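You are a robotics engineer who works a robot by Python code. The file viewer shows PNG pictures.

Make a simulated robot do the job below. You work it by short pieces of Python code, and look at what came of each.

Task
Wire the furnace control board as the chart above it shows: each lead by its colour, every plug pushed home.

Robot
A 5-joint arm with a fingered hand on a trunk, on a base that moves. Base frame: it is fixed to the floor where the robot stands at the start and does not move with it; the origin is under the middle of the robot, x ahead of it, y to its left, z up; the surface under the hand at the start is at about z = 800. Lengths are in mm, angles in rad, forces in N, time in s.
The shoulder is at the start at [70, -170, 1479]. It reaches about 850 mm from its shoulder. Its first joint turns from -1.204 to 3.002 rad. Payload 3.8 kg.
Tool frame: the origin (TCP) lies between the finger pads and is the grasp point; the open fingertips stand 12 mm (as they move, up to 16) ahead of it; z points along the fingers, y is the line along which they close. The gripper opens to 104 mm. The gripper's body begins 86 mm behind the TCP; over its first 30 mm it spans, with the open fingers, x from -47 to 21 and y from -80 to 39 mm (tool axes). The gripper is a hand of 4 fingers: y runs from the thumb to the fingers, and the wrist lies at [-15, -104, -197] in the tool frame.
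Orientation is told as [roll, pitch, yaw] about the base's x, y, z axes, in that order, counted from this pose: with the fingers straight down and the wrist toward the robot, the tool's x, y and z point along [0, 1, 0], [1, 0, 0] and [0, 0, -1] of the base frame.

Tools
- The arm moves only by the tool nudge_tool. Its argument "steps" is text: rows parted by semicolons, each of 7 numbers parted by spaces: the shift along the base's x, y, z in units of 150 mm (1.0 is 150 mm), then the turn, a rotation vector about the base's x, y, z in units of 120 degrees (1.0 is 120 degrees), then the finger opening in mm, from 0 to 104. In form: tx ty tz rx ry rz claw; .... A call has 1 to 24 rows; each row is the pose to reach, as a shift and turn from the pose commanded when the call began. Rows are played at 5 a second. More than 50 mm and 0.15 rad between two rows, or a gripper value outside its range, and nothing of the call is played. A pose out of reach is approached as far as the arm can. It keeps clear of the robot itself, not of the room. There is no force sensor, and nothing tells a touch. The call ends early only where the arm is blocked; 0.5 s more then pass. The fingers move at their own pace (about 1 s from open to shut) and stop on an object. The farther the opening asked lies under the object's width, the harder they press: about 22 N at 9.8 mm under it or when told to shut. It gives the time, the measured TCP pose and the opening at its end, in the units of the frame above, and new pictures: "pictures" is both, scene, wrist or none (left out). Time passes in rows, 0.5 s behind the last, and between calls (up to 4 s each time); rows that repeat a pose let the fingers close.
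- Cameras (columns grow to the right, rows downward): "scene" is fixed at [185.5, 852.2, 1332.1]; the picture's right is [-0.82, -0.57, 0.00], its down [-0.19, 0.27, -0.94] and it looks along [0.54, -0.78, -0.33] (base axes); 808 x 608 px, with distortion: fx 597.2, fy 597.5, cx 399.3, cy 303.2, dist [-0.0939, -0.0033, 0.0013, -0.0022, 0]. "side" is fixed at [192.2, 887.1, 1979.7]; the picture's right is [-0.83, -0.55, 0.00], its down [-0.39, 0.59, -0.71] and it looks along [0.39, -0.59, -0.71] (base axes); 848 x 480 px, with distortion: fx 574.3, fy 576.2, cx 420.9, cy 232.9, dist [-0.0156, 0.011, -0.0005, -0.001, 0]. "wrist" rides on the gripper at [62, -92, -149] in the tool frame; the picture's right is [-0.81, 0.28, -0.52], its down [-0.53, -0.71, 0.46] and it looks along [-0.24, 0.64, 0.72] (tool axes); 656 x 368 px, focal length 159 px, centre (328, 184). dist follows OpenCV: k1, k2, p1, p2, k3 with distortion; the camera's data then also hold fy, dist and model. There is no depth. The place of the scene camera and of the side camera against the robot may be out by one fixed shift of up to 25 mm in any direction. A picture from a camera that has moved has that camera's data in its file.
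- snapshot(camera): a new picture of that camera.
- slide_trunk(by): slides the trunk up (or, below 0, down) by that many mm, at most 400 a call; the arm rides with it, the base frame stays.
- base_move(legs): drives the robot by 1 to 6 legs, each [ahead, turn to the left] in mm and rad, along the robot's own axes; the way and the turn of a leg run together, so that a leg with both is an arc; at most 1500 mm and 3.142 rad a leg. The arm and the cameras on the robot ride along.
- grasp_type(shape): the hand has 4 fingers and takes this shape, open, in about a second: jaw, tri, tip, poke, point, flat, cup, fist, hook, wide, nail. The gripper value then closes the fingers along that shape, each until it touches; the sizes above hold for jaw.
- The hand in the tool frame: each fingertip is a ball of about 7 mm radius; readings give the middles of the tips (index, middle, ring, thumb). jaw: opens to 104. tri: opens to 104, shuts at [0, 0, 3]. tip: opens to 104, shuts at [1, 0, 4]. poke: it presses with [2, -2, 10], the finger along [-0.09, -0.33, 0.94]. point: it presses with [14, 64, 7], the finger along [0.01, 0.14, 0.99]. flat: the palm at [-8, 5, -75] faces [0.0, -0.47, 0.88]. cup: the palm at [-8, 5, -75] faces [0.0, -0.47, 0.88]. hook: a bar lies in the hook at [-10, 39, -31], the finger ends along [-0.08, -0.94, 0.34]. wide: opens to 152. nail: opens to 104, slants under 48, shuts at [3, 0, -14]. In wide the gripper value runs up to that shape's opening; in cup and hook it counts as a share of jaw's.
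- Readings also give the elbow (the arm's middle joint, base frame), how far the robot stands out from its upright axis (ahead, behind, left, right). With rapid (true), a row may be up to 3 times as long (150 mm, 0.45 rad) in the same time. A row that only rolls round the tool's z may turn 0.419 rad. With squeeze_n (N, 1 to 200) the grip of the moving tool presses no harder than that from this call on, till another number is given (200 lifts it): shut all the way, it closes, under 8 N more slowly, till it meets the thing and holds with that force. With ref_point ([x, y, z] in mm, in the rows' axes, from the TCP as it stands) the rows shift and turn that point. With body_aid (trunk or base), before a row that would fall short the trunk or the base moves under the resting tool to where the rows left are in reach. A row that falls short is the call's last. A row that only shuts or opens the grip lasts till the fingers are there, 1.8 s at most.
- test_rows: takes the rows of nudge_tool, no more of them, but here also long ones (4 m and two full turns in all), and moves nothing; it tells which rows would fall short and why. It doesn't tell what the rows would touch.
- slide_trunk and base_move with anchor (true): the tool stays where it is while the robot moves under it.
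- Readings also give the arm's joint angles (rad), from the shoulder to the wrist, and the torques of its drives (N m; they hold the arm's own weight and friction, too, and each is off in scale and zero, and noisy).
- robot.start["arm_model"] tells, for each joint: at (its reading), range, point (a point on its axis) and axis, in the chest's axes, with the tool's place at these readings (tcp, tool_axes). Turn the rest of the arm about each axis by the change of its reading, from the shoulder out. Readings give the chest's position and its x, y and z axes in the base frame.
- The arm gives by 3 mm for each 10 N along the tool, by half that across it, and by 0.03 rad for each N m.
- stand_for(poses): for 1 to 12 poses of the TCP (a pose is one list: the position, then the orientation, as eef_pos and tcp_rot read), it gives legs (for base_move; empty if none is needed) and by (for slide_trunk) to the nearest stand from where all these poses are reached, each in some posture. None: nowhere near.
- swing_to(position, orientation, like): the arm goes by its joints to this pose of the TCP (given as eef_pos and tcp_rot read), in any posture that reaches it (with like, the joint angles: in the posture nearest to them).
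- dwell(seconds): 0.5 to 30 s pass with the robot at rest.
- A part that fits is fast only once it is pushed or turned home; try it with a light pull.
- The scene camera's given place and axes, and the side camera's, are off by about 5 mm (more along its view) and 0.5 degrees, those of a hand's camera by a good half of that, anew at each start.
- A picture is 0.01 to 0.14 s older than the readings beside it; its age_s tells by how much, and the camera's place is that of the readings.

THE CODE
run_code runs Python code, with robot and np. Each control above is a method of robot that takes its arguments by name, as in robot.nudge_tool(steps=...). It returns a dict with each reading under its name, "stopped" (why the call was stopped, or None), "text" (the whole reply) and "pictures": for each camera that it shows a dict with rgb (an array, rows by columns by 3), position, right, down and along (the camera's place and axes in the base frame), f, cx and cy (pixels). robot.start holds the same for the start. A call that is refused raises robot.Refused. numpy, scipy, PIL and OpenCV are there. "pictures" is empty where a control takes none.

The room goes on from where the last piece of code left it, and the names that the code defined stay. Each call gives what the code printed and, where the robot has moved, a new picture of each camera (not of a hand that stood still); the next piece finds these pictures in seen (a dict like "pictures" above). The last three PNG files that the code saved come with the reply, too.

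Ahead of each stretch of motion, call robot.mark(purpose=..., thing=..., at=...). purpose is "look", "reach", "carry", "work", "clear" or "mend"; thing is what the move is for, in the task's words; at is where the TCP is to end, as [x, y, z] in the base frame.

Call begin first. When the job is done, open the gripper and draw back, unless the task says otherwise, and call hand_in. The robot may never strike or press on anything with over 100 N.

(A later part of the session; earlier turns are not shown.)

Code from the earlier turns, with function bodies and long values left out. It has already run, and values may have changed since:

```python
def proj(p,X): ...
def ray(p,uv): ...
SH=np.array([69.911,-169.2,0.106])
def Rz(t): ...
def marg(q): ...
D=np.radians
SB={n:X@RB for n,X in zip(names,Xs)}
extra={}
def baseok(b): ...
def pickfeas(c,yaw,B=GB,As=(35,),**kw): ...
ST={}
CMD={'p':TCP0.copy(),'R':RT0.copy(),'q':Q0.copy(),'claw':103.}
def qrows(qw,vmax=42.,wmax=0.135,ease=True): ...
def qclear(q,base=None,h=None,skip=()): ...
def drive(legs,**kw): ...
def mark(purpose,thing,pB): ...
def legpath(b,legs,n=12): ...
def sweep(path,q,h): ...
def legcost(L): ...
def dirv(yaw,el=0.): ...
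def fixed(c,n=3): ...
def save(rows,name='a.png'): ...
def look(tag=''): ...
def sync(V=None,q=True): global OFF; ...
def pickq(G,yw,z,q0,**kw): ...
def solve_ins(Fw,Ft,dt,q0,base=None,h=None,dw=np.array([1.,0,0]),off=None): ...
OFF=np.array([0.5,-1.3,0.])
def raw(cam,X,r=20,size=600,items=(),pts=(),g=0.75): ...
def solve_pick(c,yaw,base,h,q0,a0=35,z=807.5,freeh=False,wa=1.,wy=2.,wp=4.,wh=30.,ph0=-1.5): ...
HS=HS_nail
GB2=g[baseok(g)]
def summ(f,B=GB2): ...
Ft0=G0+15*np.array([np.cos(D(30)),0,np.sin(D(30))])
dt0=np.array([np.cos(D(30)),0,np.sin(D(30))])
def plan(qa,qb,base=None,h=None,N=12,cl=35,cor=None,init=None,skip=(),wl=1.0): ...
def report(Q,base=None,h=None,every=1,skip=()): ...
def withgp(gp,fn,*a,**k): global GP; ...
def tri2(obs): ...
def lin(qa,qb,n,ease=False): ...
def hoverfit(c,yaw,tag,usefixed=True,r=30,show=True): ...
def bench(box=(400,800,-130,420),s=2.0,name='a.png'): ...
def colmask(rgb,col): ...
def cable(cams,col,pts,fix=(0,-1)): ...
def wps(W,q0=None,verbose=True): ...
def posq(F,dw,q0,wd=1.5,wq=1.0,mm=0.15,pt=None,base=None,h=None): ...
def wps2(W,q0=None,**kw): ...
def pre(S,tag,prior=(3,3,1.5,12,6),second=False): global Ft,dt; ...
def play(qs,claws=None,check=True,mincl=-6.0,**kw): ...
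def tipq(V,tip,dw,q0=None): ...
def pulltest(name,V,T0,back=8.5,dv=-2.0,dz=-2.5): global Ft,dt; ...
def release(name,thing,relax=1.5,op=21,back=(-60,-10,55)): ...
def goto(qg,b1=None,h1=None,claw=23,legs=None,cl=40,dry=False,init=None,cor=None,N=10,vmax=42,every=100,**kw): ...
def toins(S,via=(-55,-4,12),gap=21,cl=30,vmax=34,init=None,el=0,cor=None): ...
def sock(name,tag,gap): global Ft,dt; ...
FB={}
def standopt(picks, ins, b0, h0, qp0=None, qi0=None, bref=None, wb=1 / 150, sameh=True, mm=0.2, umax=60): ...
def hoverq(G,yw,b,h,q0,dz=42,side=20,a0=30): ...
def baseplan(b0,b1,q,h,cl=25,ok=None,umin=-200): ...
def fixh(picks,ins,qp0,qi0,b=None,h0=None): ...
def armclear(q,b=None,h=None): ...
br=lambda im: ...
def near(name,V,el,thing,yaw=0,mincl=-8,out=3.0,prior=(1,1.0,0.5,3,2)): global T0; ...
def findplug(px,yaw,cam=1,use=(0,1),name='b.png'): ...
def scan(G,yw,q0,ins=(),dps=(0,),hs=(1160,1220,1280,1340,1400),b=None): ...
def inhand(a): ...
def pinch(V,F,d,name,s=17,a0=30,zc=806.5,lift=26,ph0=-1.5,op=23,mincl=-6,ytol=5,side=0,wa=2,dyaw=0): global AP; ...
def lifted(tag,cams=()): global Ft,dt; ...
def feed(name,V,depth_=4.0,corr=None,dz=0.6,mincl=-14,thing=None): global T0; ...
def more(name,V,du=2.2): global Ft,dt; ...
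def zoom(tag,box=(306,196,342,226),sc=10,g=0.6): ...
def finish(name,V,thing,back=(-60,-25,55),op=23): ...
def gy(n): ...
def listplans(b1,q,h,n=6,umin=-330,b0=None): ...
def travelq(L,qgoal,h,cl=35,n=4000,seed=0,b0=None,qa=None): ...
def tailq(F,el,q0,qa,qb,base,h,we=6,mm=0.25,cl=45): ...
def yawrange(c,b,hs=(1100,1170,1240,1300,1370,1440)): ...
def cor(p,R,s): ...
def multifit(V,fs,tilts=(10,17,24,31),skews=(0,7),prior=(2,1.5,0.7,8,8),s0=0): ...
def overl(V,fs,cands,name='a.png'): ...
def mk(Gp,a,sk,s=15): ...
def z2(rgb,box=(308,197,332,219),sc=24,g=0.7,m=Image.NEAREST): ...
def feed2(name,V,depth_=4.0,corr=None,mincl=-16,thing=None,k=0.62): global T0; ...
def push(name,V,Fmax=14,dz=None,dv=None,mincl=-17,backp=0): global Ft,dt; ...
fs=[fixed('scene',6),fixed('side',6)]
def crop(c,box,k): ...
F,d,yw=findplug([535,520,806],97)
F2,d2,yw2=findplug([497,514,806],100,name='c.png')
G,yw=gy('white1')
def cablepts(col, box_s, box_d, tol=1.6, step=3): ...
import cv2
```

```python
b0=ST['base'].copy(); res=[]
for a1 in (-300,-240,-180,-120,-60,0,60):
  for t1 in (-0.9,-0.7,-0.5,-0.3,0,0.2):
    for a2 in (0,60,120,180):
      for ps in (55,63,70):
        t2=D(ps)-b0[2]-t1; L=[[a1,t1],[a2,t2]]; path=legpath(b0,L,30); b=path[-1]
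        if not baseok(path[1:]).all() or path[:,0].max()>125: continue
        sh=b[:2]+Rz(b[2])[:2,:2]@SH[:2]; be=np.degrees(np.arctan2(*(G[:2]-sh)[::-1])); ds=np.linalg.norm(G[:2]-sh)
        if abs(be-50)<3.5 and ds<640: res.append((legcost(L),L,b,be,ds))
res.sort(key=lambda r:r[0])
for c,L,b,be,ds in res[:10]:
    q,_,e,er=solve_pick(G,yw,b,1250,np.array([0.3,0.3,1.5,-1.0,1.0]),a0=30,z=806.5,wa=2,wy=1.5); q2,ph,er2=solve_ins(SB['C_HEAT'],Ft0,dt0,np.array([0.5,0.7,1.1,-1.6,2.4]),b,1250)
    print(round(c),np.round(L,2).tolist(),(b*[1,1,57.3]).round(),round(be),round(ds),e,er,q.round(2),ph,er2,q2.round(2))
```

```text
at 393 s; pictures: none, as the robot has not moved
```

```python
res=[]
for a1 in (-300,-240,-180,-120,-60,0,60,100,140,180,220):
  for t1 in (-0.9,-0.6,-0.3,0,0.3,0.5,0.7,0.9,1.1):
    for a2 in (-120,-60,0,60,120,180):
      for ps in (35,42,49,56,63,70,77):
        t2=D(ps)-b0[2]-t1; L=[[a1,t1],[a2,t2]]; path=legpath(b0,L,12); b=path[-1]
        if not baseok(path[1:]).all() or path[:,0].max()>150: continue
        sh=b[:2]+Rz(b[2])[:2,:2]@SH[:2]; be=np.degrees(np.arctan2(*(G[:2]-sh)[::-1])); ds=np.linalg.norm(G[:2]-sh)
        if abs(be-51)<4 and ds<660: res.append((legcost(L),L,b,be,ds))
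res.sort(key=lambda r:r[0]); k=0
for c,L,b,be,ds in res[:150]:
    q,_,e,er=solve_pick(G,yw,b,1280,np.array([0.3,0.3,1.5,-1.0,1.0]),a0=30,z=806.5,wa=2,wy=1.5)
    if abs(e[1])>4.5 or er>0.2: continue
    q2,ph,er2=solve_ins(SB['C_HEAT'],Ft0,dt0,np.array([0.5,0.7,1.1,-1.6,2.4]),b,1280)
    if er2>0.1: continue
    print(round(c),np.round(L,2).tolist(),(b*[1,1,57.3]).round(),round(be),round(ds),e,q.round(2),ph,q2.round(2)); k+=1
    if k>14: break
```

```text
805 [[-180.0, -0.6], [60.0, 0.88]] [ -3. -13.  77.] 55 615 [31.   4.4 -0.8] [ 0.4   0.38  1.05 -0.72  1.26] 9.5 [ 0.57  0.83  0.6  -1.43  2.58]
814 [[100.0, 0.7], [120.0, -0.91]] [135. 272.  49.] 54 379 [31.9  4.5 -1.2] [-0.26 -0.    1.95 -0.85  0.78] 1.3 [-0.06  0.76  1.69 -1.83  2.58]
819 [[-300.0, -0.3], [180.0, 0.58]] [ -5. -19.  77.] 55 621 [31.   4.4 -0.9] [ 0.43  0.38  1.02 -0.7   1.25] 10.8 [ 0.59  0.82  0.57 -1.4   2.57]
828 [[60.0, 0.7], [180.0, -0.91]] [144. 290.  49.] 53 360 [31.8  4.2 -1.2] [-0.31  0.01  2.   -0.84  0.8 ] -1.2 [-0.12  0.79  1.72 -1.84  2.6 ]
832 [[140.0, 0.7], [120.0, -0.91]] [142. 311.  49.] 51 344 [31.3  3.1 -1.2] [-0.36  0.06  2.03 -0.83  0.85] -4.1 [-0.15  0.82  1.7  -1.83  2.6 ]
838 [[180.0, 0.7], [60.0, -0.91]] [133. 294.  49.] 52 363 [31.4  3.4 -1.2] [-0.3   0.04  1.99 -0.85  0.83] -1.6 [-0.09  0.8   1.67 -1.82  2.58]
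855 [[180.0, 0.7], [120.0, -0.91]] [148. 350.  49.] 47 311 [30.8  2.2 -1.3] [-0.46  0.14  2.09 -0.8   0.94] -9.4 [-0.25  0.88  1.7  -1.82  2.63]
858 [[220.0, 0.7], [0.0, -0.91]] [124. 276.  49.] 52 383 [31.5  3.7 -1.2] [-0.24  0.03  1.94 -0.86  0.82] 0.9 [-0.04  0.77  1.65 -1.8   2.56]
864 [[220.0, 0.7], [60.0, -0.91]] [139. 332.  49.] 48 330 [30.8  2.2 -1.3] [-0.4   0.12  2.06 -0.82  0.91] -6.9 [-0.19  0.85  1.68 -1.81  2.6 ]
866 [[-240.0, -0.6], [120.0, 0.88]] [-9. -8. 77.] 54 616 [30.8  3.6 -0.9] [ 0.4   0.39  1.05 -0.72  1.27] 10.0 [ 0.59  0.84  0.56 -1.39  2.56]
870 [[140.0, 0.7], [120.0, -1.03]] [148. 308.  42.] 53 365 [31.   1.9 -1.4] [-0.31 -0.12  1.99 -0.85  0.62] 5.8 [-0.04  0.72  1.74 -1.77  2.51]
878 [[180.0, 0.7], [60.0, -1.03]] [136. 292.  42.] 53 384 [31.2  2.3 -1.4] [-0.25 -0.12  1.94 -0.86  0.62] 8.0 [ 0.02  0.69  1.7  -1.75  2.49]
898 [[220.0, 0.7], [0.0, -1.03]] [124. 276.  42.] 53 404 [31.4  2.7 -1.4] [-0.19 -0.12  1.89 -0.86  0.62] 10.2 [ 0.08  0.67  1.65 -1.73  2.47]
899 [[140.0, 0.9], [60.0, -0.98]] [104. 256.  56.] 50 391 [31.4  4.5 -1. ] [-0.23  0.19  1.92 -0.86  1.03] -6.1 [-0.06  0.83  1.53 -1.83  2.6 ]
900 [[100.0, 0.9], [120.0, -0.98]] [107. 275.  56.] 49 374 [31.2  4.2 -1. ] [-0.29  0.22  1.96 -0.85  1.06] -8.8 [-0.11  0.86  1.54 -1.84  2.61]
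at 393 s; pictures: none, as the robot has not moved
```

```python
def standscan(picks,inss,Bs,hp=(980,1080,1180,1280),hi=(1180,1260,1340,1420)):
    out=[]
    for b in Bs:
        row=[]
        for G_,yw_ in picks:
            best=None
            for seed in ([0.3,0.3,1.5,-1.0,1.0],[-0.9,2.2,1.3,1.5,1.3],[-0.5,2.2,1.8,0.6,1.5]):
                for h in hp:
                    q,_,e,er=solve_pick(G_,yw_,b,h,np.array(seed),a0=30,z=806.5,wa=2,wy=1.5); c=np.hypot(np.hypot(e[0]-30,e[1]*0.6),(e[2]+1.5)*1.5)+er*10
                    if best is None or c<best[0]: best=(round(c,1),h,e.tolist(),q.round(2).tolist())
            row.append(best)
        for nm in inss:
            o=[(solve_ins(SB[nm],Ft0,dt0,np.array([0.6,0.6,1.1,-1.6,2.4]),b,h),h) for h in hi]; o=[(r[1],h) for r,h in o if r[2]<0.1 and marg(r[0])>0.06 and r[0][2]>0.4]; row.append((nm,o))
        print((np.array(b)*[1,1,57.3]).round()); [print('    ',r) for r in row]
oB=(np.array([491,424,806.]),D(168)); oA=(np.array([497,453,806.]),D(143))
standscan([oB,oA],['C_SUPPLY','TH_SUPPLY','TH_HEAT'],[ST['base'],np.array([-3,-13,D(77)]),np.array([-42,76,D(60)]),np.array([124,276,D(42)])])
for nm,(c_,y_) in (('B',oB),('A',oA)): print(nm); summ(pickfeas(c_,y_,B=GB2,As=(30,),cl=-5))
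```

```text
[90. 64. 61.]
     (np.float64(29.3), 1280, [8.0, -31.2, -3.1], [0.02, 0.06, 1.78, -1.09, 0.31])
     (np.float64(15.2), 1280, [19.7, -18.2, -2.8], [0.06, 0.05, 1.7, -0.99, 0.58])
     ('C_SUPPLY', [(22.6, 1260), (26.3, 1340), (31.5, 1420)])
     ('TH_SUPPLY', [(26.5, 1340), (28.4, 1420)])
     ('TH_HEAT', [(41.9, 1260), (41.8, 1340), (43.4, 1420)])
[ -3. -13.  77.]
     (np.float64(0.8), 980, [29.4, -0.9, -1.5], [-0.59, 2.08, 1.59, 0.45, 2.46])
     (np.float64(4.5), 980, [33.4, 4.5, -1.8], [-0.6, 2.11, 1.7, 0.12, 2.75])
     ('C_SUPPLY', [(16.4, 1180), (19.9, 1260)])
     ('TH_SUPPLY', [(27.0, 1180), (23.5, 1260), (23.6, 1340)])
     ('TH_HEAT', [(46.2, 1180)])
[-42.  76.  60.]
     (np.float64(20.2), 980, [14.5, -19.9, 0.3], [-0.66, 2.51, 1.82, 0.06, 2.71])
     (np.float64(23.0), 1280, [15.1, -27.7, -4.5], [0.25, 0.23, 1.43, -0.94, 0.71])
     ('C_SUPPLY', [(27.1, 1180), (30.0, 1260)])
     ('TH_SUPPLY', [(35.1, 1180), (32.5, 1260), (32.6, 1340)])
     ('TH_HEAT', [])
[124. 276.  42.]
     (np.float64(22.7), 980, [40.0, -22.2, -3.2], [-0.46, 2.0, 2.49, -0.13, 2.4])
     (np.float64(21.7), 1180, [13.4, -22.4, -2.0], [-0.22, -0.1, 2.38, -1.45, 0.22])
     ('C_SUPPLY', [(18.6, 1260), (22.8, 1340), (27.4, 1420)])
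     ('TH_SUPPLY', [(24.5, 1420)])
     ('TH_HEAT', [(37.6, 1340), (39.1, 1420)])
B
A
down psi 30.0 n 1 u 25.0 25.0 v 625.0 625.0 h 1230.0 1230.0 best [ 25. 625.] 1230.0 [-1.02  1.54  1.55  0.62  1.58]
down psi 45.0 n 30 u -150.0 75.0 v 400.0 850.0 h 1125.0 1290.0 best [-150.  675.] 1125.0 [-0.88  1.49  0.66  1.36  1.79]
down psi 60.0 n 198 u -150.0 175.0 v 250.0 775.0 h 1155.0 1350.0 best [-100.  325.] 1215.0 [-0.81  1.44  1.45  0.39  1.94]
down psi 75.0 n 489 u -150.0 200.0 v 100.0 725.0 h 1155.0 1425.0 best [ 50. 100.] 1170.0 [-0.75  1.53  1.97 -0.32  2.22]
down psi 90.0 n 735 u -150.0 200.0 v -25.0 550.0 h 1155.0 1485.0 best [150. 175.] 1485.0 [-0.46  0.43  1.05  0.19  1.27]
down psi 105.0 n 357 u -150.0 150.0 v -125.0 300.0 h 1155.0 1485.0 best [100.  75.] 1470.0 [-0.35  0.57  0.84  0.25  1.5 ]
down psi 120.0 n 124 u -125.0 75.0 v -250.0 75.0 h 1095.0 1455.0 best [ 50. -75.] 1380.0 [-0.43  0.85  0.74  0.25  1.95]
down psi 135.0 n 15 u 0.0 50.0 v -275.0 -100.0 h 1155.0 1380.0 best [  50. -175.] 1305.0 [-0.55  1.03  0.66  0.28  2.27]
up psi 0.0 n 17 u 50.0 100.0 v 725.0 900.0 h 1020.0 1095.0 best [ 50. 750.] 1020.0 [-0.71  2.1   1.59  0.99  1.84]
up psi 15.0 n 92 u -50.0 75.0 v 525.0 900.0 h 1020.0 1170.0 best [ 25. 550.] 1050.0 [-0.66  2.05  1.97  0.46  2.01]
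up psi 30.0 n 123 u -150.0 75.0 v 375.0 900.0 h 1020.0 1200.0 best [-50. 550.] 1020.0 [-0.63  2.05  1.71  0.67  2.09]
up psi 45.0 n 91 u -150.0 100.0 v 250.0 650.0 h 1020.0 1170.0 best [-50. 325.] 1035.0 [-0.61  2.02  1.91  0.24  2.32]
up psi 60.0 n 76 u -150.0 100.0 v 125.0 375.0 h 1020.0 1170.0 best [-50. 225.] 1035.0 [-0.62  2.03  1.89  0.13  2.44]
up psi 75.0 n 88 u -150.0 125.0 v -25.0 200.0 h 1020.0 1155.0 best [-75. 100.] 1050.0 [-0.67  1.96  1.66  0.15  2.53]
up psi 90.0 n 62 u -150.0 50.0 v -150.0 550.0 h 1020.0 1260.0 best [-125.   25.] 1095.0 [-0.73  1.74  1.26  0.34  2.49]
up psi 105.0 n 53 u -150.0 50.0 v -225.0 525.0 h 1020.0 1350.0 best [ -25. -100.] 1140.0 [-0.77  1.64  1.32  0.08  2.57]
up psi 120.0 n 78 u -150.0 25.0 v -250.0 350.0 h 1050.0 1350.0 best [-150.  150.] 1170.0 [ 2.63  2.21  0.66 -1.64 -1.03]
up psi 135.0 n 147 u -150.0 -25.0 v -75.0 200.0 h 1020.0 1335.0 best [-125.  -75.] 1020.0 [ 2.45  1.94  0.56 -1.51 -0.59]
up psi 150.0 n 78 u -50.0 50.0 v -175.0 50.0 h 1035.0 1290.0 best [ -25. -175.] 1095.0 [ 2.48  2.09  0.55 -1.29 -0.54]
at 393 s; pictures: none, as the robot has not moved
```

```python
res=[]
for u in (-40,-10,20,50):
  for v in (-20,15,50,85):
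    for ps in (70,74,78):
        b=np.array([u,v,D(ps)])
        q,_,e,er=solve_pick(G,yw,b,1220,np.array([0.3,0.3,1.5,-1.0,1.0]),a0=30,z=806.5,wa=2,wy=1.5)
        qo,_,eo,ero=solve_pick(*oB,b,1000,np.array([-0.59,2.08,1.59,0.45,2.46]),a0=30,z=806.5,wa=2,wy=1.5)
        I=[solve_ins(SB[n],Ft0,dt0,np.array([0.6,0.7,0.9,-1.5,2.5]),b,h) for n,h in (('C_HEAT',1220),('C_SUPPLY',1180),('TH_SUPPLY',1300))]
        c=e[1]**2/4+eo[1]**2/16+((I[0][1]-14)/6)**2+((I[1][1]-20)/5)**2+((I[2][1]-25)/8)**2+sum(max(0.75-i[0][2],0)*20+i[2] for i in I)
        res.append((c,b,e,eo,[(i[1],i[0][2].round(2),i[0][3].round(2)) for i in I]))
res.sort(key=lambda r:r[0])
for c,b,e,eo,I in res[:8]: print(round(c,1),(b*[1,1,57.3]).round(),e,eo,np.array(I).tolist())
```

```text
3.7 [-10.  15.  74.] [30.3  1.4 -1.3] [27.5 -3.5 -1.4] [[6.0, 0.83, -1.64], [16.3, 0.8, -1.64], [22.7, 0.76, -1.63]]
4.1 [-10.  50.  70.] [30.3  1.1 -1.3] [27.1 -4.2 -1.3] [[5.9, 0.92, -1.66], [15.7, 0.9, -1.68], [21.7, 0.87, -1.68]]
7.1 [-10. -20.  78.] [30.3  1.5 -1.3] [27.9 -3.1 -1.4] [[6.7, 0.72, -1.6], [17.6, 0.68, -1.58], [24.5, 0.64, -1.56]]
7.3 [-40.  50.  70.] [29.7 -1.3 -1.7] [25.7 -6.  -1.3] [[10.3, 0.71, -1.5], [19.9, 0.68, -1.52], [25.9, 0.64, -1.51]]
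7.3 [-40.  85.  70.] [29.3 -3.4 -2.1] [31.8  2.7 -1.5] [[5.1, 0.76, -1.54], [14.6, 0.76, -1.58], [20.5, 0.74, -1.59]]
10.0 [ 20. -20.  78.] [30.8  4.  -0.9] [28.8 -1.7 -1.4] [[2.5, 0.91, -1.76], [13.4, 0.87, -1.74], [20.2, 0.84, -1.73]]
10.1 [20. 50. 70.] [30.9  3.6 -1. ] [27.9 -3.1 -1.4] [[2.8, 1.09, -1.79], [12.7, 1.07, -1.81], [18.8, 1.05, -1.82]]
10.5 [20. 15. 74.] [30.9  3.9 -0.9] [28.4 -2.3 -1.4] [[2.4, 1.01, -1.78], [12.8, 0.98, -1.79], [19.2, 0.95, -1.78]]
at 393 s; pictures: none, as the robot has not moved
```

```python
b1=np.array([-8,10,D(74)]); TT=np.array([0,-42,3.])
gapc=(FB['white1'][0]-17*FB['white1'][1]+FB['white2'][0]-14*FB['white2'][1])/2; print(gapc)
for h in (1180,1200,1220,1250):
    q,_,e,er=solve_pick(G,yw,b1,h,np.array([0.3,0.3,1.5,-1.0,1.0]),a0=30,z=806.5); r=solve_ins(SB['C_HEAT'],Ft0,dt0,np.array([0.6,0.7,0.9,-1.5,2.5]),b1,h); print(h,q.round(2),e,armclear(q,b1,h),r[0].round(2),r[1:],qclear(r[0],b1,h))
Ls=listplans(b1,CMD['q'],ST['h'])
```

```text
[513.833 519.131 805.5  ]
1180 [ 0.39  0.41  1.44 -1.1   1.27] [30.4  0.3 -1.4] (46, 174) [ 0.55  0.9   0.93 -1.76  2.46] (5.1, 0.0) ((-2.3, 30, 'upper'), 248)
1200 [ 0.38  0.4   1.39 -1.02  1.28] [31.1  0.7 -1.3] (63, 173) [ 0.55  0.89  0.89 -1.7   2.48] (5.7, 0.0) ((-2.3, 30, 'upper'), 245)
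1220 [ 0.36  0.39  1.33 -0.94  1.28] [31.8  1.2 -1.2] (81, 172) [ 0.54  0.87  0.84 -1.65  2.5 ] (6.5, 0.0) ((-2.3, 30, 'upper'), 242)
1250 [ 0.36  0.38  1.23 -0.82  1.28] [32.8  2.  -1. ] (105, 170) [ 0.54  0.84  0.75 -1.55  2.53] (8.0, 0.0) ((-2.3, 30, 'upper'), 238)
0 [[0.0, -0.52], [-111.48, -0.07], [0.0, 0.83]] 920 umin -8.0 clear (18.8, 14, 'loopB2') at [ 781.   45. 1066.]
1 [[0.0, -0.61], [-111.5, 0.1], [0.0, 0.74]] 922 umin -8.0 clear (18.8, 14, 'loopB2') at [ 781.   37. 1066.]
2 [[-250.0, -0.85], [139.74, 1.08]] 996 umin -105.0 clear (20.3, 14, 'loopB2') at [ 722.   61. 1066.]
3 [[-300.0, -0.74], [192.48, 0.97]] 999 umin -136.0 clear (20.7, 10, 'loopB2') at [ 709.   72. 1066.]
4 [[-117.51, -1.12], [0.0, 1.35]] 1074 umin -8.0 clear (18.8, 14, 'loopB2') at [ 753.   31. 1066.]
5 [[-117.51, -1.12], [0.0, 1.35]] 1074 umin -8.0 clear (18.8, 14, 'loopB2') at [ 753.   31. 1066.]
at 393 s; pictures: none, as the robot has not moved
```

```python
L=Ls[2]; path=legpath(ST['base'],L,30); c,tp_=sweep(path,CMD['q'],ST['h']); print(c.min(),tp_[::10].round().tolist())
mark('reach','white lead: first plug',[G[0],G[1],830])
drive(L); V=look('after drive'); sync(V)
b=ST['base']; 
for h in (1180,1200,1220):
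    q,_,e,er=solve_pick(G,yw,b,h,np.array([0.3,0.3,1.5,-1.0,1.0]),a0=30,z=806.5); r=solve_ins(SB['C_HEAT'],Ft0,dt0,np.array([0.6,0.7,0.9,-1.5,2.5]),b,h); print(h,q.round(2),e,armclear(q,b,h),r[0].round(2),r[1:])
```

```text
20.3158048383068 [[724.0, 339.0, 1066.0], [726.0, 86.0, 1066.0], [656.0, -158.0, 1066.0], [522.0, -373.0, 1066.0], [627.0, -117.0, 1066.0], [636.0, 161.0, 1066.0], [547.0, 423.0, 1066.0]]
t 399.2 stop None | tcp [ 537.   445.8 1064.5] meas-cmd [ 0.1 -2.1 -0.5] [ 0.003  0.002 -0.001] open 22.6 | base [-3.4 16.1 76. ] h 1324.8 | q [ 0.354  0.538  1.941 -1.864  2.843] dq [-0.004  0.     0.     0.004  0.003]
view 6 holes rms 0.06 dx [-0.13  -1.744  0.152  0.    -0.    -0.001] tcp [ 536.5  446.9 1063.8] vs reading [-0.5  1.  -0.7]
1180 [ 0.34  0.45  1.49 -1.14  1.33] [29.3 -0.5 -1.6] (43, 181) [ 0.49  0.94  0.94 -1.79  2.46] (0.7, 0.0)
1200 [ 0.33  0.45  1.44 -1.06  1.33] [30.1  0.1 -1.5] (60, 180) [ 0.49  0.92  0.9  -1.74  2.48] (1.4, 0.0)
1220 [ 0.31  0.43  1.39 -0.98  1.34] [30.9  0.7 -1.3] (77, 179) [ 0.48  0.9   0.85 -1.68  2.5 ] (2.3, 0.0)
at 401 s; pictures: scene, wrist, side
```

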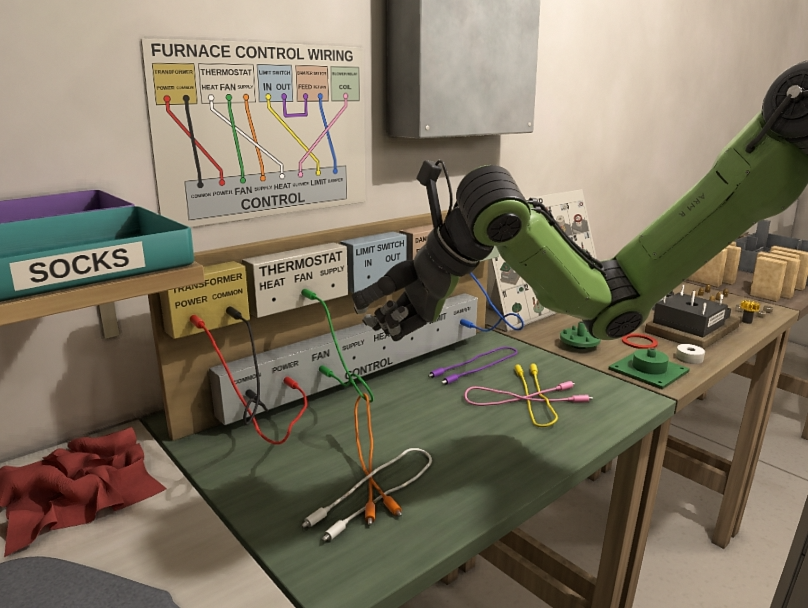

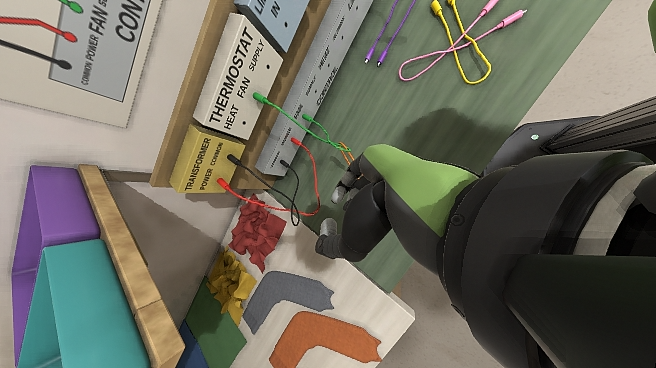

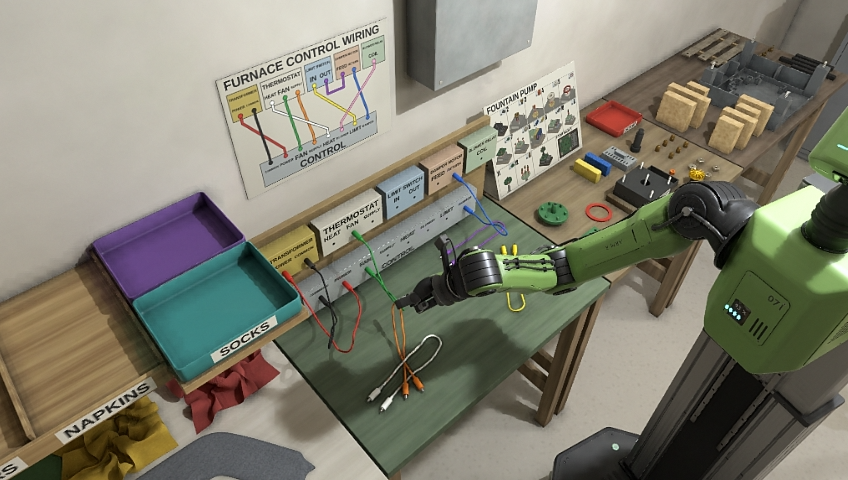

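```python
extra['legsO']=(560,660,335,410,800,885)
b=ST['base']; q,_,e,er=withgp(TT,solve_pick,gapc[:3]-OFF,D(102),b,1200,np.array([0.33,0.45,1.44,-1.06,1.33]),a0=30,z=845.); print(q.round(2),e,er,qclear(q,b,1200))
goto(q,h1=1200,claw=70)
V,F,d=hoverfit(FB['white1'][0]-13.75*FB['white1'][1],yw,'hover white1',r=45,show=False); FB['white1']=(F,d)
print(ST['tips'].tolist()); T=V['tp']+ST['tips'][[0,3]]@V['tR'].T; print(T.round(1))
fs=[fixed('scene',2),fixed('side',2)]
save([[raw(c,gapc+[0,0,15],r=r_,size=480,items=[FB['white1'],FB['white2']],pts=T) for c,r_ in zip([V['cam']]+fs,(60,40,30))]])
```

```text
[ 0.46  0.48  1.47 -1.31  1.21] [22.8 -2.5 -2.3] 0.0 ((9.4, 2, 'loopL'), 184)
0 [ 0.36  0.54  1.92 -1.84  2.76] tcp [ 538.  453. 1059.] yaw 22 el 16 elbow [ 378.  127. 1062.] cl 107 self 191
rows 13 min clear 35.5 self 184 marg 0.17
t 406.0 stop None | tcp [555.6 526.9 975.8] meas-cmd [0.1 1.3 1.6] [-0.004 -0.001  0.002] open 70.2 | base [-3.4 15.9 76. ] h 1324.8 | q [ 0.464  0.476  1.471 -1.311  1.208] dq [ 0.006 -0.003 -0.001 -0.005 -0.005]
t 408.0 stop None | tcp [555.8 526.3 850.9] meas-cmd [-0.   0.9 -0.4] [-0.002 -0.    -0.   ] open 70.2 | base [-3.1 15.7 76. ] h 1201.7 | q [ 0.464  0.478  1.471 -1.312  1.21 ] dq [ 0.006 -0.001 -0.001 -0.006 -0.003]
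view 2 holes rms 0.02 dx [-0.031 -0.013 -0.049  0.001  0.    -0.   ] tcp [554.1 525.9 851.1] vs reading [-1.7 -0.4  0.2]
plug front [530.2 536.8 805.5] yaw 99.4 moved [ 0.4  0.2 -0.2]
[[-0.1, 42.1, 2.3], [-7.6, -3.1, -47.4], [-24.6, -7.1, -56.9], [-0.6, -42.7, 2.1]]
[[595.5 533.6 850.5]
 [512.  519.1 847.3]]
at 408 s; pictures: scene, wrist, side, a.png
```

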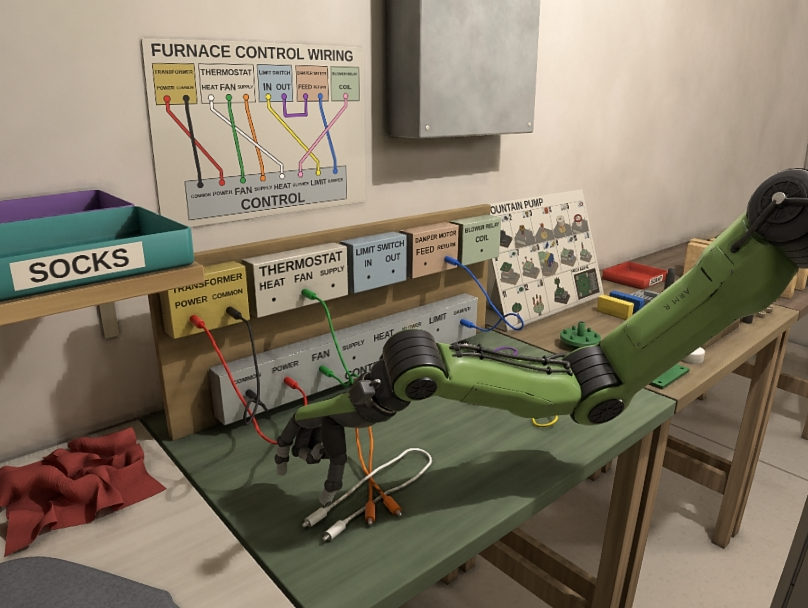

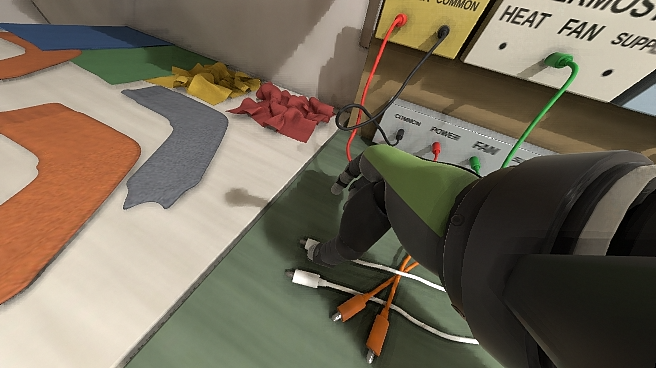

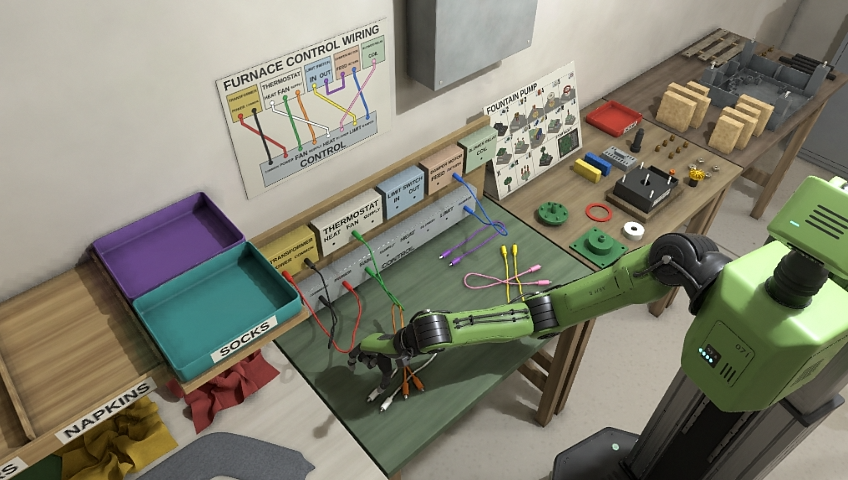

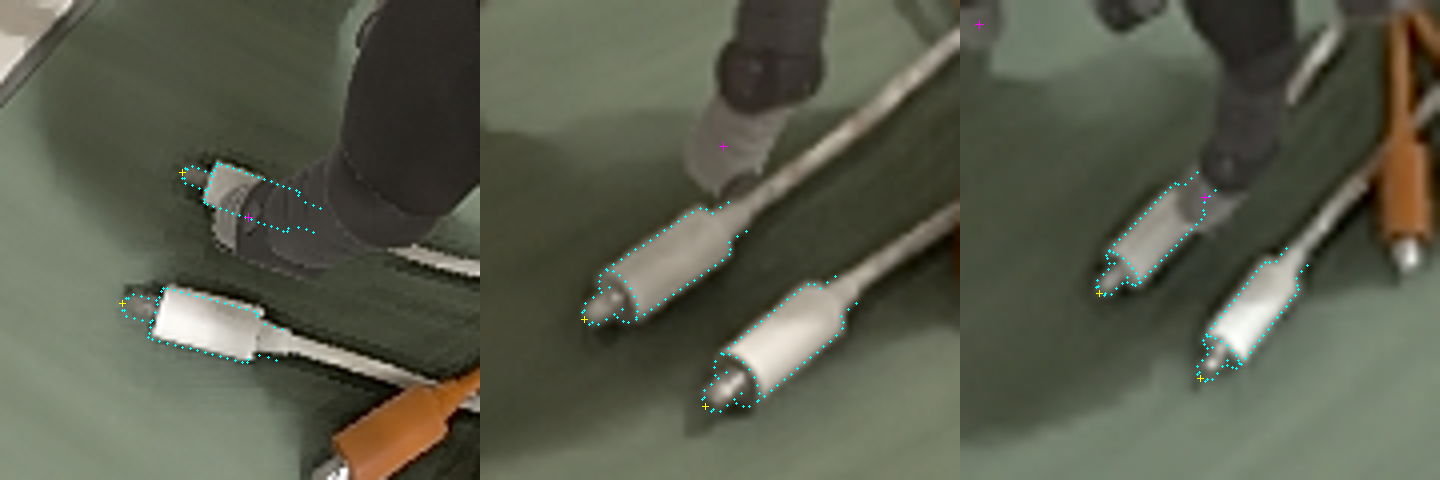

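```python
TT=np.array([-0.3,-42.5,2.2]); sync(V)
F2,d2=FB['white2']; c2=F2-14*d2; lf=np.array([-d2[1],d2[0],0]); st=c2-19*lf; en=c2+11.5*lf
qs=[];q=CMD['q']
for P,z in ((st,832),(st,819),(st,811),(st+(en-st)*0.3,810.5),(st+(en-st)*0.7,810.5),(en,810.5)):
    q,e,er=withgp(TT,pickq,P,D(101),z,q,a0=28,ph0=-3); qs.append(q); print(P.round(1),z,e,er,qclear(q,skip=('table',))[0])
mark('work','white lead: slide the neighbouring plug aside',[en[0]+42,en[1]+8,812])
play(qs,mincl=-6)
V,F,d=hoverfit(FB['white1'][0]-13.75*FB['white1'][1],yw,'after slide',r=45,show=False); FB['white1']=(F,d)
T=V['tp']+ST['tips'][[0,3]]@V['tR'].T; print(T.round(1)); fs=[fixed('scene',2),fixed('side',2)]
save([[raw(c,gapc+[-10,0,5],r=r_,size=480,items=[FB['white1']],pts=T) for c,r_ in zip([V['cam']]+fs,(60,40,30))]])
```

```text
[513.5 523.1 805.5] 832 [25.7 -1.  -3.3] 0.0 (8.6, 2, 'loopL')
[513.5 523.1 805.5] 819 [26.3 -0.7 -3.2] 0.0 (8.5, 2, 'loopL')
[513.5 523.1 805.5] 811 [26.7 -0.6 -3.2] 0.0 (8.4, 2, 'loopL')
[504.6 520.8 805.5] 810.5 [27.4 -0.3 -3.1] 0.0 (16.7, 18, 'loopL')
[492.8 517.8 805.5] 810.5 [28.3  0.2 -2.9] 0.0 (27.7, 18, 'loopL')
[483.9 515.6 805.5] 810.5 [29.   0.6 -2.8] 0.0 (29.7, 19, 'legsO')
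t 410.0 stop None | tcp [525.3 524.1 814.1] meas-cmd [-1.8  0.2 -2.2] [0.    0.002 0.   ] open 70.2 | base [-2.9 15.9 76. ] h 1201.7 | q [ 0.326  0.452  1.524 -1.138  1.3  ] dq [ 0.001 -0.002 -0.003  0.001 -0.001]
view 1 holes rms 0.02 dx [-0.432 -0.502 -0.451  0.     0.001 -0.001] tcp [525.7 523.7 813.3] vs reading [ 0.3 -0.4 -0.8]
plug front [529.5 536.7 805.5] yaw 98.7 moved [-0.8 -0.1 -0.4]
[[566.8 533.1 813.2]
 [483.9 515.6 809.2]]
at 410 s; pictures: scene, wrist, side, a.png
```

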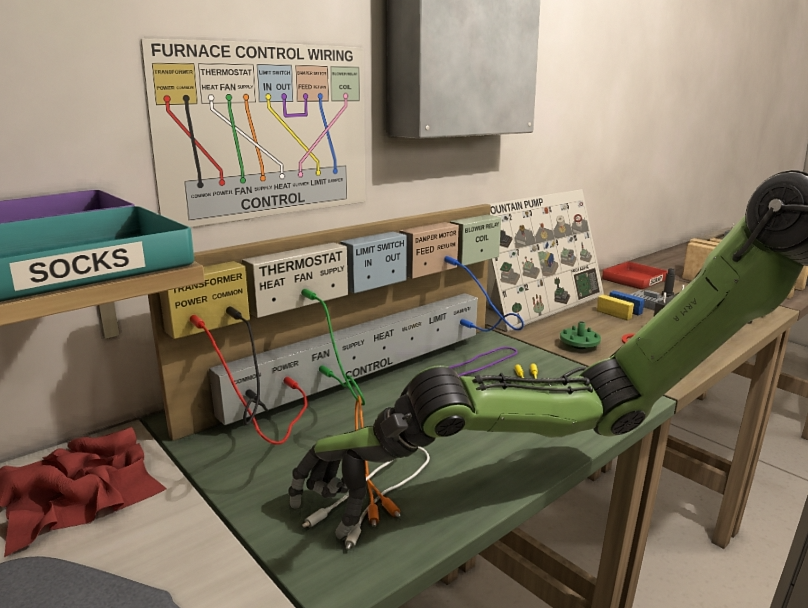

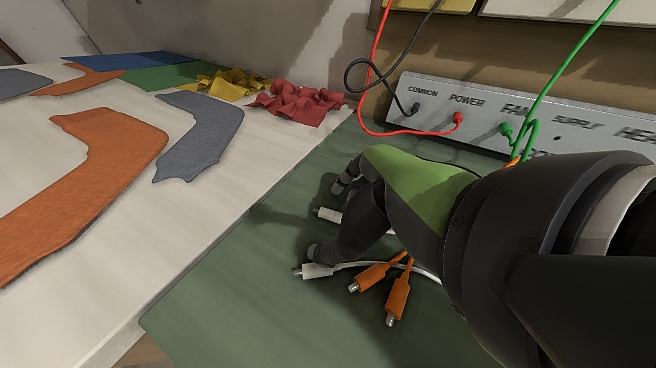

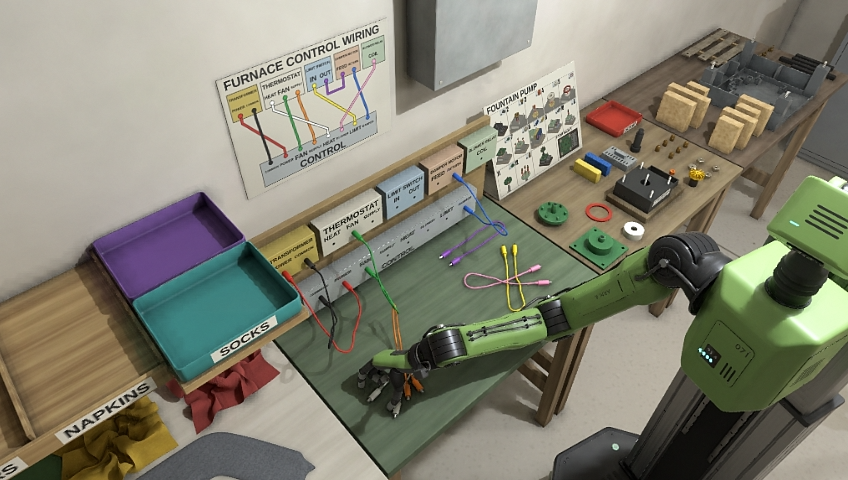

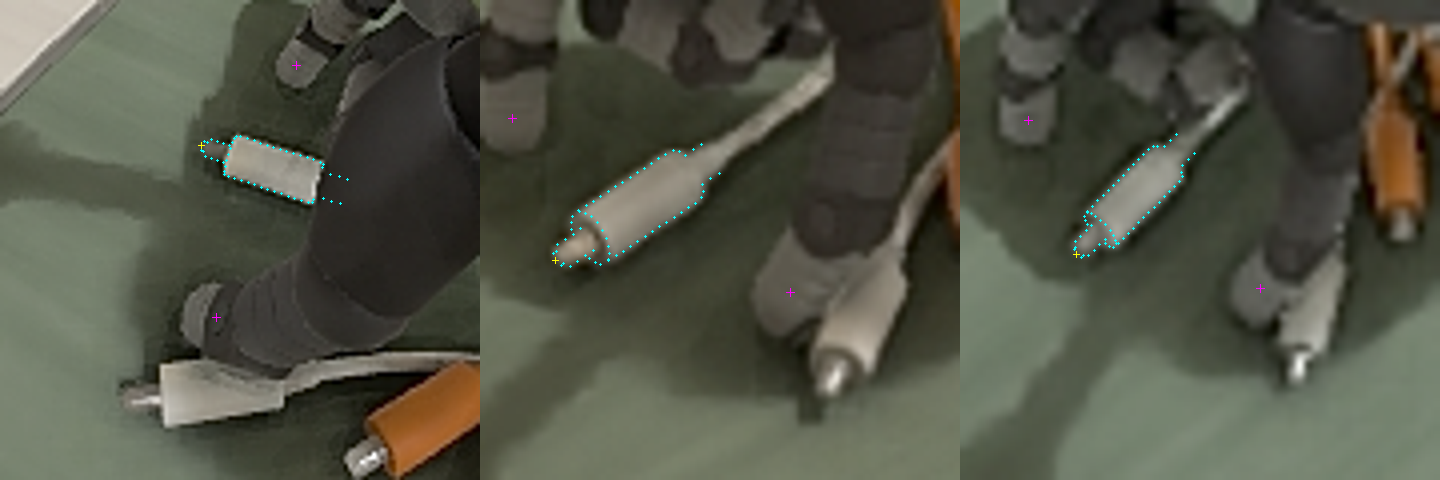

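```python
sync(V); G,yw=gy('white1'); qm,e,er=pickq(G,yw,806.5+25,CMD['q'],a0=30); print(e,er)
mark('reach','white lead: first plug',G)
play(lin(CMD['q'],qm,3),[58,40,23])
V=look('above white1'); T=V['tp']+ST['tips'][[0,3]]@V['tR'].T; print(T.round(1),ST['tips'][[0,3]].tolist())
F2,d2,yw2=findplug([471,512,806],120,use=(0,)); FB['white2']=(F2,d2); print(np.cross(FB['white1'][1],(F2-np.array([0,14,27])[:,None]*d2)-G)[:,2].round(1))
```

```text
[30.2  0.2 -1.5] 0.0
t 411.2 stop None | tcp [533.  526.5 817.6] meas-cmd [-0.6 -0.  -1.8] [-0.    -0.001  0.002] open 31.5 | base [-2.8 15.9 76. ] h 1201.7 | q [ 0.342  0.457  1.506 -1.148  1.346] dq [-0.003  0.    -0.     0.004 -0.001]
view 1 holes rms 0.01 dx [ 0.321  0.475  0.089  0.    -0.     0.001] tcp [531.6 525.4 816.7] vs reading [-1.4 -1.1 -0.9]
[[552.8 523.4 830.8]
 [511.2 516.2 830.9]] [[2.2, 21.0, -14.3], [2.3, -21.2, -15.7]]
plug front [465.1 521.5 805.5] yaw 123.7
[66.  60.1 54.6]
at 411 s; pictures: scene, wrist, side, b.png
```

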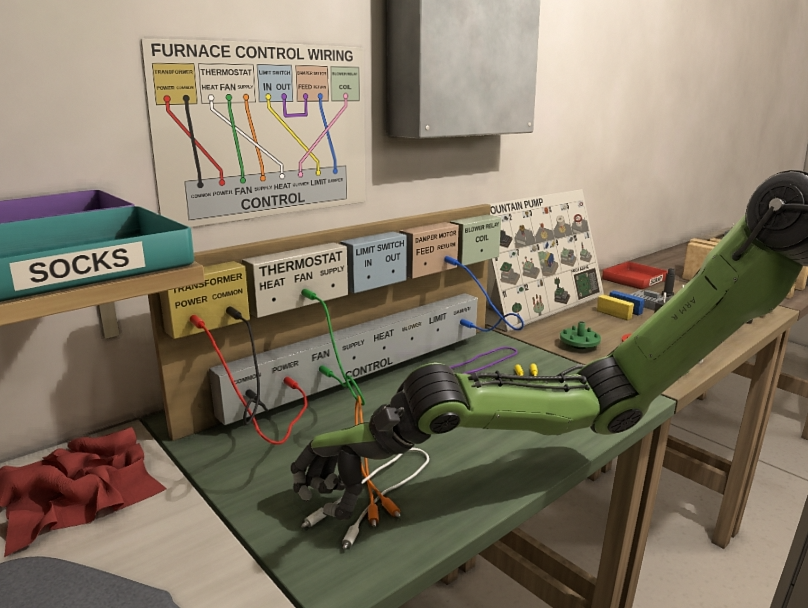

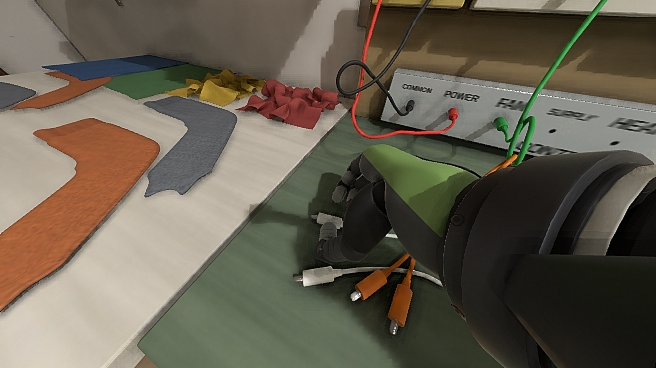

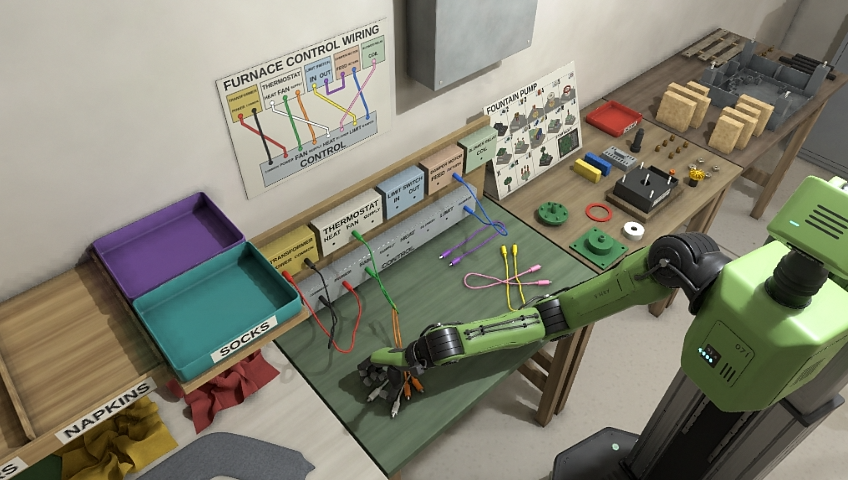

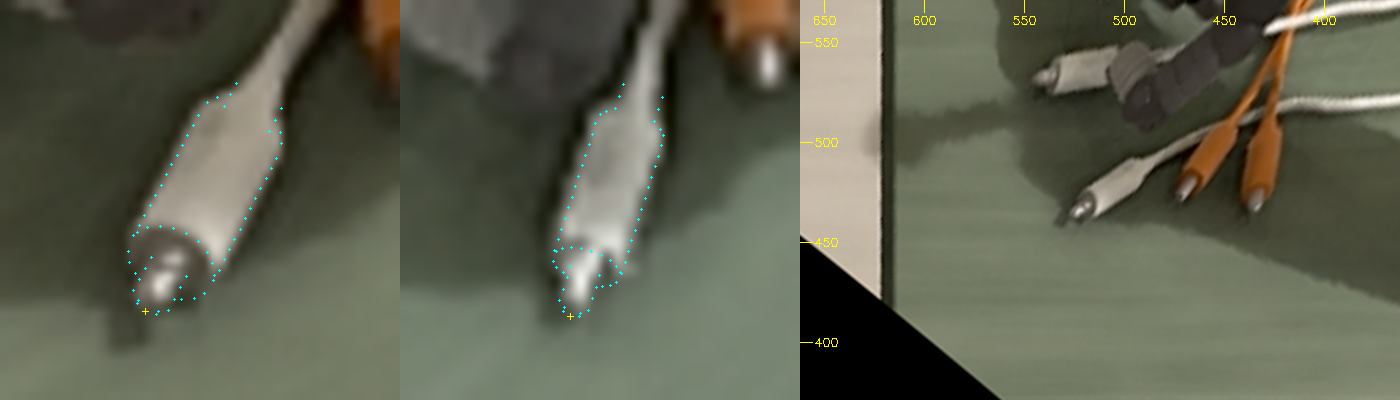

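```python
F,d=FB['white1']; Gp=pinch(V,F,d,'white lead: first plug',a0=30,ph0=-1.8)
V=lifted('lifted white1',cams=(0,1))
```

```text
pick [ 0.33  0.45  1.44 -1.06  1.33] [30.3  1.5 -1.6] 0.0 ((2.5, 15, 'table'), 180)
t 412.9 stop None | tcp [532.9 526.3 793.6] meas-cmd [-0.9  0.4 -0.7] [ 0.006 -0.001 -0.004] open 23.8 | base [-3.2 15.2 76. ] h 1201.8 | q [ 0.326  0.447  1.447 -1.061  1.339] dq [-0.001  0.002  0.007 -0.003  0.005]
tips z [806.6 806.7]
t 414.8 stop None | tcp [532.5 526.7 793.4] meas-cmd [-1.1  0.6 -0.7] [ 0.003  0.002 -0.003] open 7.7 | base [-3.4 15.6 76. ] h 1201.7 | q [ 0.326  0.445  1.447 -1.059  1.34 ] dq [-0.001 -0.     0.007 -0.001  0.006]
tips [[3.9, 9.7, -13.2], [3.1, -14.7, -15.8]]
t 416.0 stop None | tcp [535.5 525.7 818.6] meas-cmd [ 0.7 -1.  -1.1] [ 0.005  0.    -0.002] open 7.2 | base [-2.9 15.9 76. ] h 1201.7 | q [ 0.339  0.463  1.506 -1.129  1.342] dq [-0.001  0.003  0.     0.005  0.006]
view 1 holes rms 0.00 dx [-0.069 -0.214  0.215 -0.    -0.    -0.   ] tcp [534.  525.9 817.7] vs reading [-1.6  0.2 -0.9]
in hand: moved [ 1.2 -1.1 -0.4 -2.6 -0.8] sd [0.2 0.4 0.3 1.8 1.3] | s=-15 pt [  2.6  -1.4 -10.8] tilt 27.7 skew -0.8
pinch at s=-16.3, plug axis 3.1 mm beyond the tips
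at 416 s; pictures: scene, wrist, side, a.png
```

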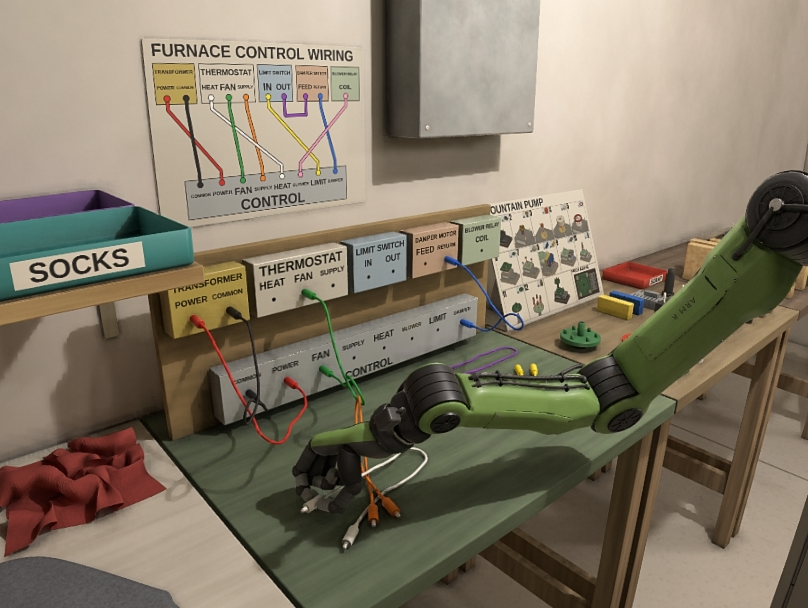

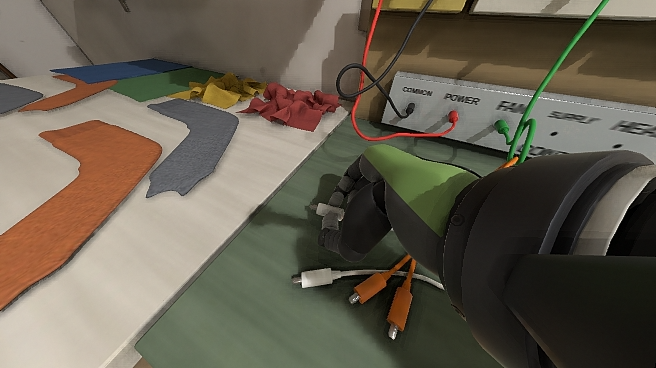

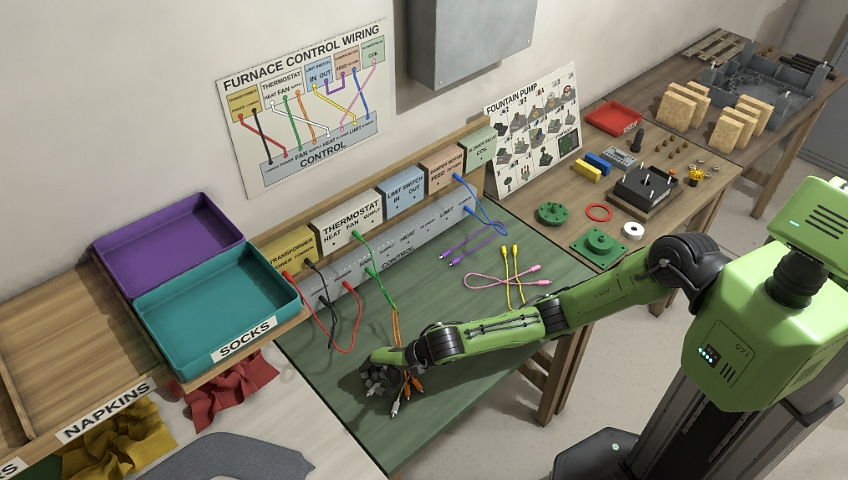

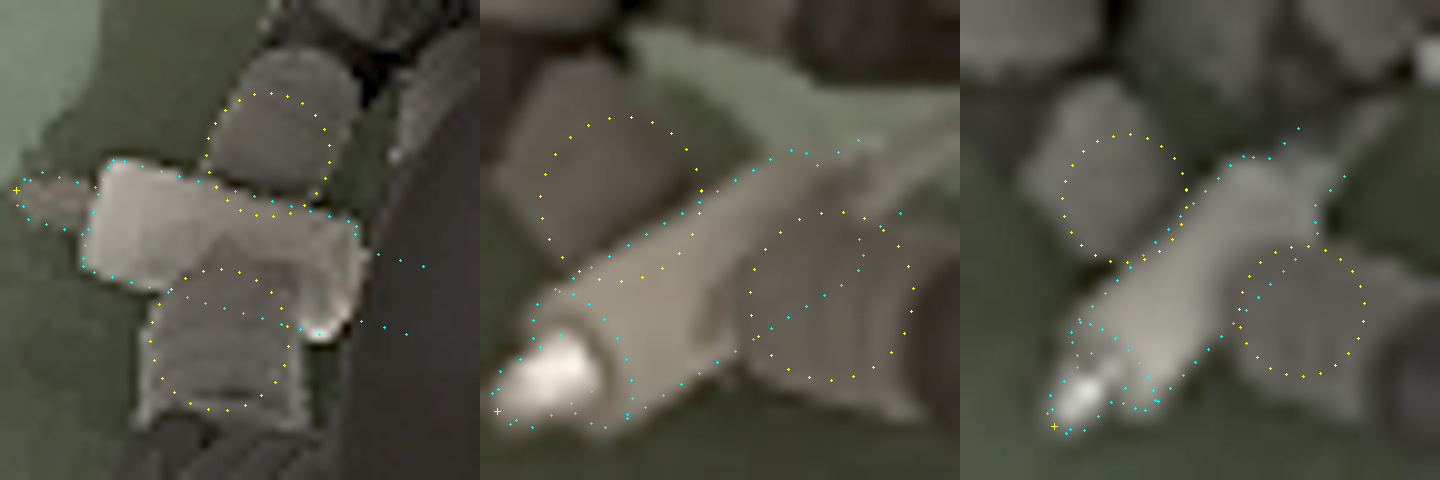

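```python
S=SB['C_HEAT']; sync(V); Ft,dt=mk([2.6,-1.3,-10.8],28.5,-0.5)
qi,ph,er=solve_ins(S-[20,0,0],Ft,dt,np.array([0.49,0.92,0.9,-1.74,2.48]),dw=dirv(0,D(1))); qv,_,er2=solve_ins(S+[-55,-4,12],Ft,dt,qi,dw=dirv(D(3),D(4))); print(qi.round(2),ph,er,qclear(qi),qv.round(2),er2)
W=wps2([((530,480,885),92,10),((535,350,910),65,15),((620,225,900),25,10)]); print(W.round(2))
def cor(p,R,s): return np.maximum(np.minimum(825+s*420,890-np.maximum(s-0.7,0)*100)-p[:,2],0)/3
Q=plan(CMD['q'],qv,N=10,cl=35,init=W[1:],cor=cor); rows=qrows(np.vstack([Q,qi]),vmax=34); report(rows,every=2)
```

```text
[ 0.44  0.91  0.99 -1.83  2.5 ] -0.8 0.0 ((-0.3, 29, 'loopG2'), 247) [ 0.27  0.92  1.26 -1.98  2.55] 0.0
[[ 0.34  0.46  1.51 -1.13  1.34]
 [ 0.18  0.61  1.84 -1.3   1.54]
 [-0.04  0.83  2.19 -1.81  2.  ]
 [-0.44  1.17  2.12 -1.86  2.71]]
0 [ 0.33  0.48  1.57 -1.15  1.37] tcp [533. 526. 840.] yaw 99 el 2 elbow [360. 126. 926.] cl 31 self 184
2 [ 0.24  0.58  1.82 -1.29  1.52] tcp [531. 493. 894.] yaw 96 el 6 elbow [381.  91. 932.] cl 36 self 199
4 [ 0.11  0.71  2.02 -1.47  1.74] tcp [534. 432. 913.] yaw 88 el 6 elbow [408.  44. 950.] cl 37 self 208
6 [-0.04  0.84  2.14 -1.64  1.99] tcp [540. 368. 905.] yaw 77 el 4 elbow [428.   2. 973.] cl 32 self 209
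8 [-0.16  0.93  2.16 -1.76  2.22] tcp [563. 310. 890.] yaw 65 el 3 elbow [442. -27. 998.] cl 37 self 215
10 [-0.19  1.01  2.06 -1.84  2.42] tcp [611. 270. 892.] yaw 51 el 6 elbow [ 456.  -32. 1019.] cl 44 self 237
12 [-0.14  1.02  1.88 -1.89  2.54] tcp [662. 234. 885.] yaw 37 el 8 elbow [ 459.  -23. 1020.] cl 57 self 258
14 [ 0.    0.98  1.64 -1.93  2.57] tcp [707. 207. 881.] yaw 22 el 8 elbow [ 460.    4. 1014.] cl 37 self 260
16 [ 0.19  0.94  1.37 -1.97  2.56] tcp [732. 187. 871.] yaw 7 el 5 elbow [ 460.   42. 1010.] cl 2 self 252
18 [ 0.39  0.91  1.06 -1.89  2.52] tcp [762. 184. 859.] yaw -1 el -0 elbow [ 465.   82. 1021.] cl 2 self 247
rows 20 min clear -0.3 self 184 marg 0.03
at 416 s; pictures: none, as the robot has not moved
```

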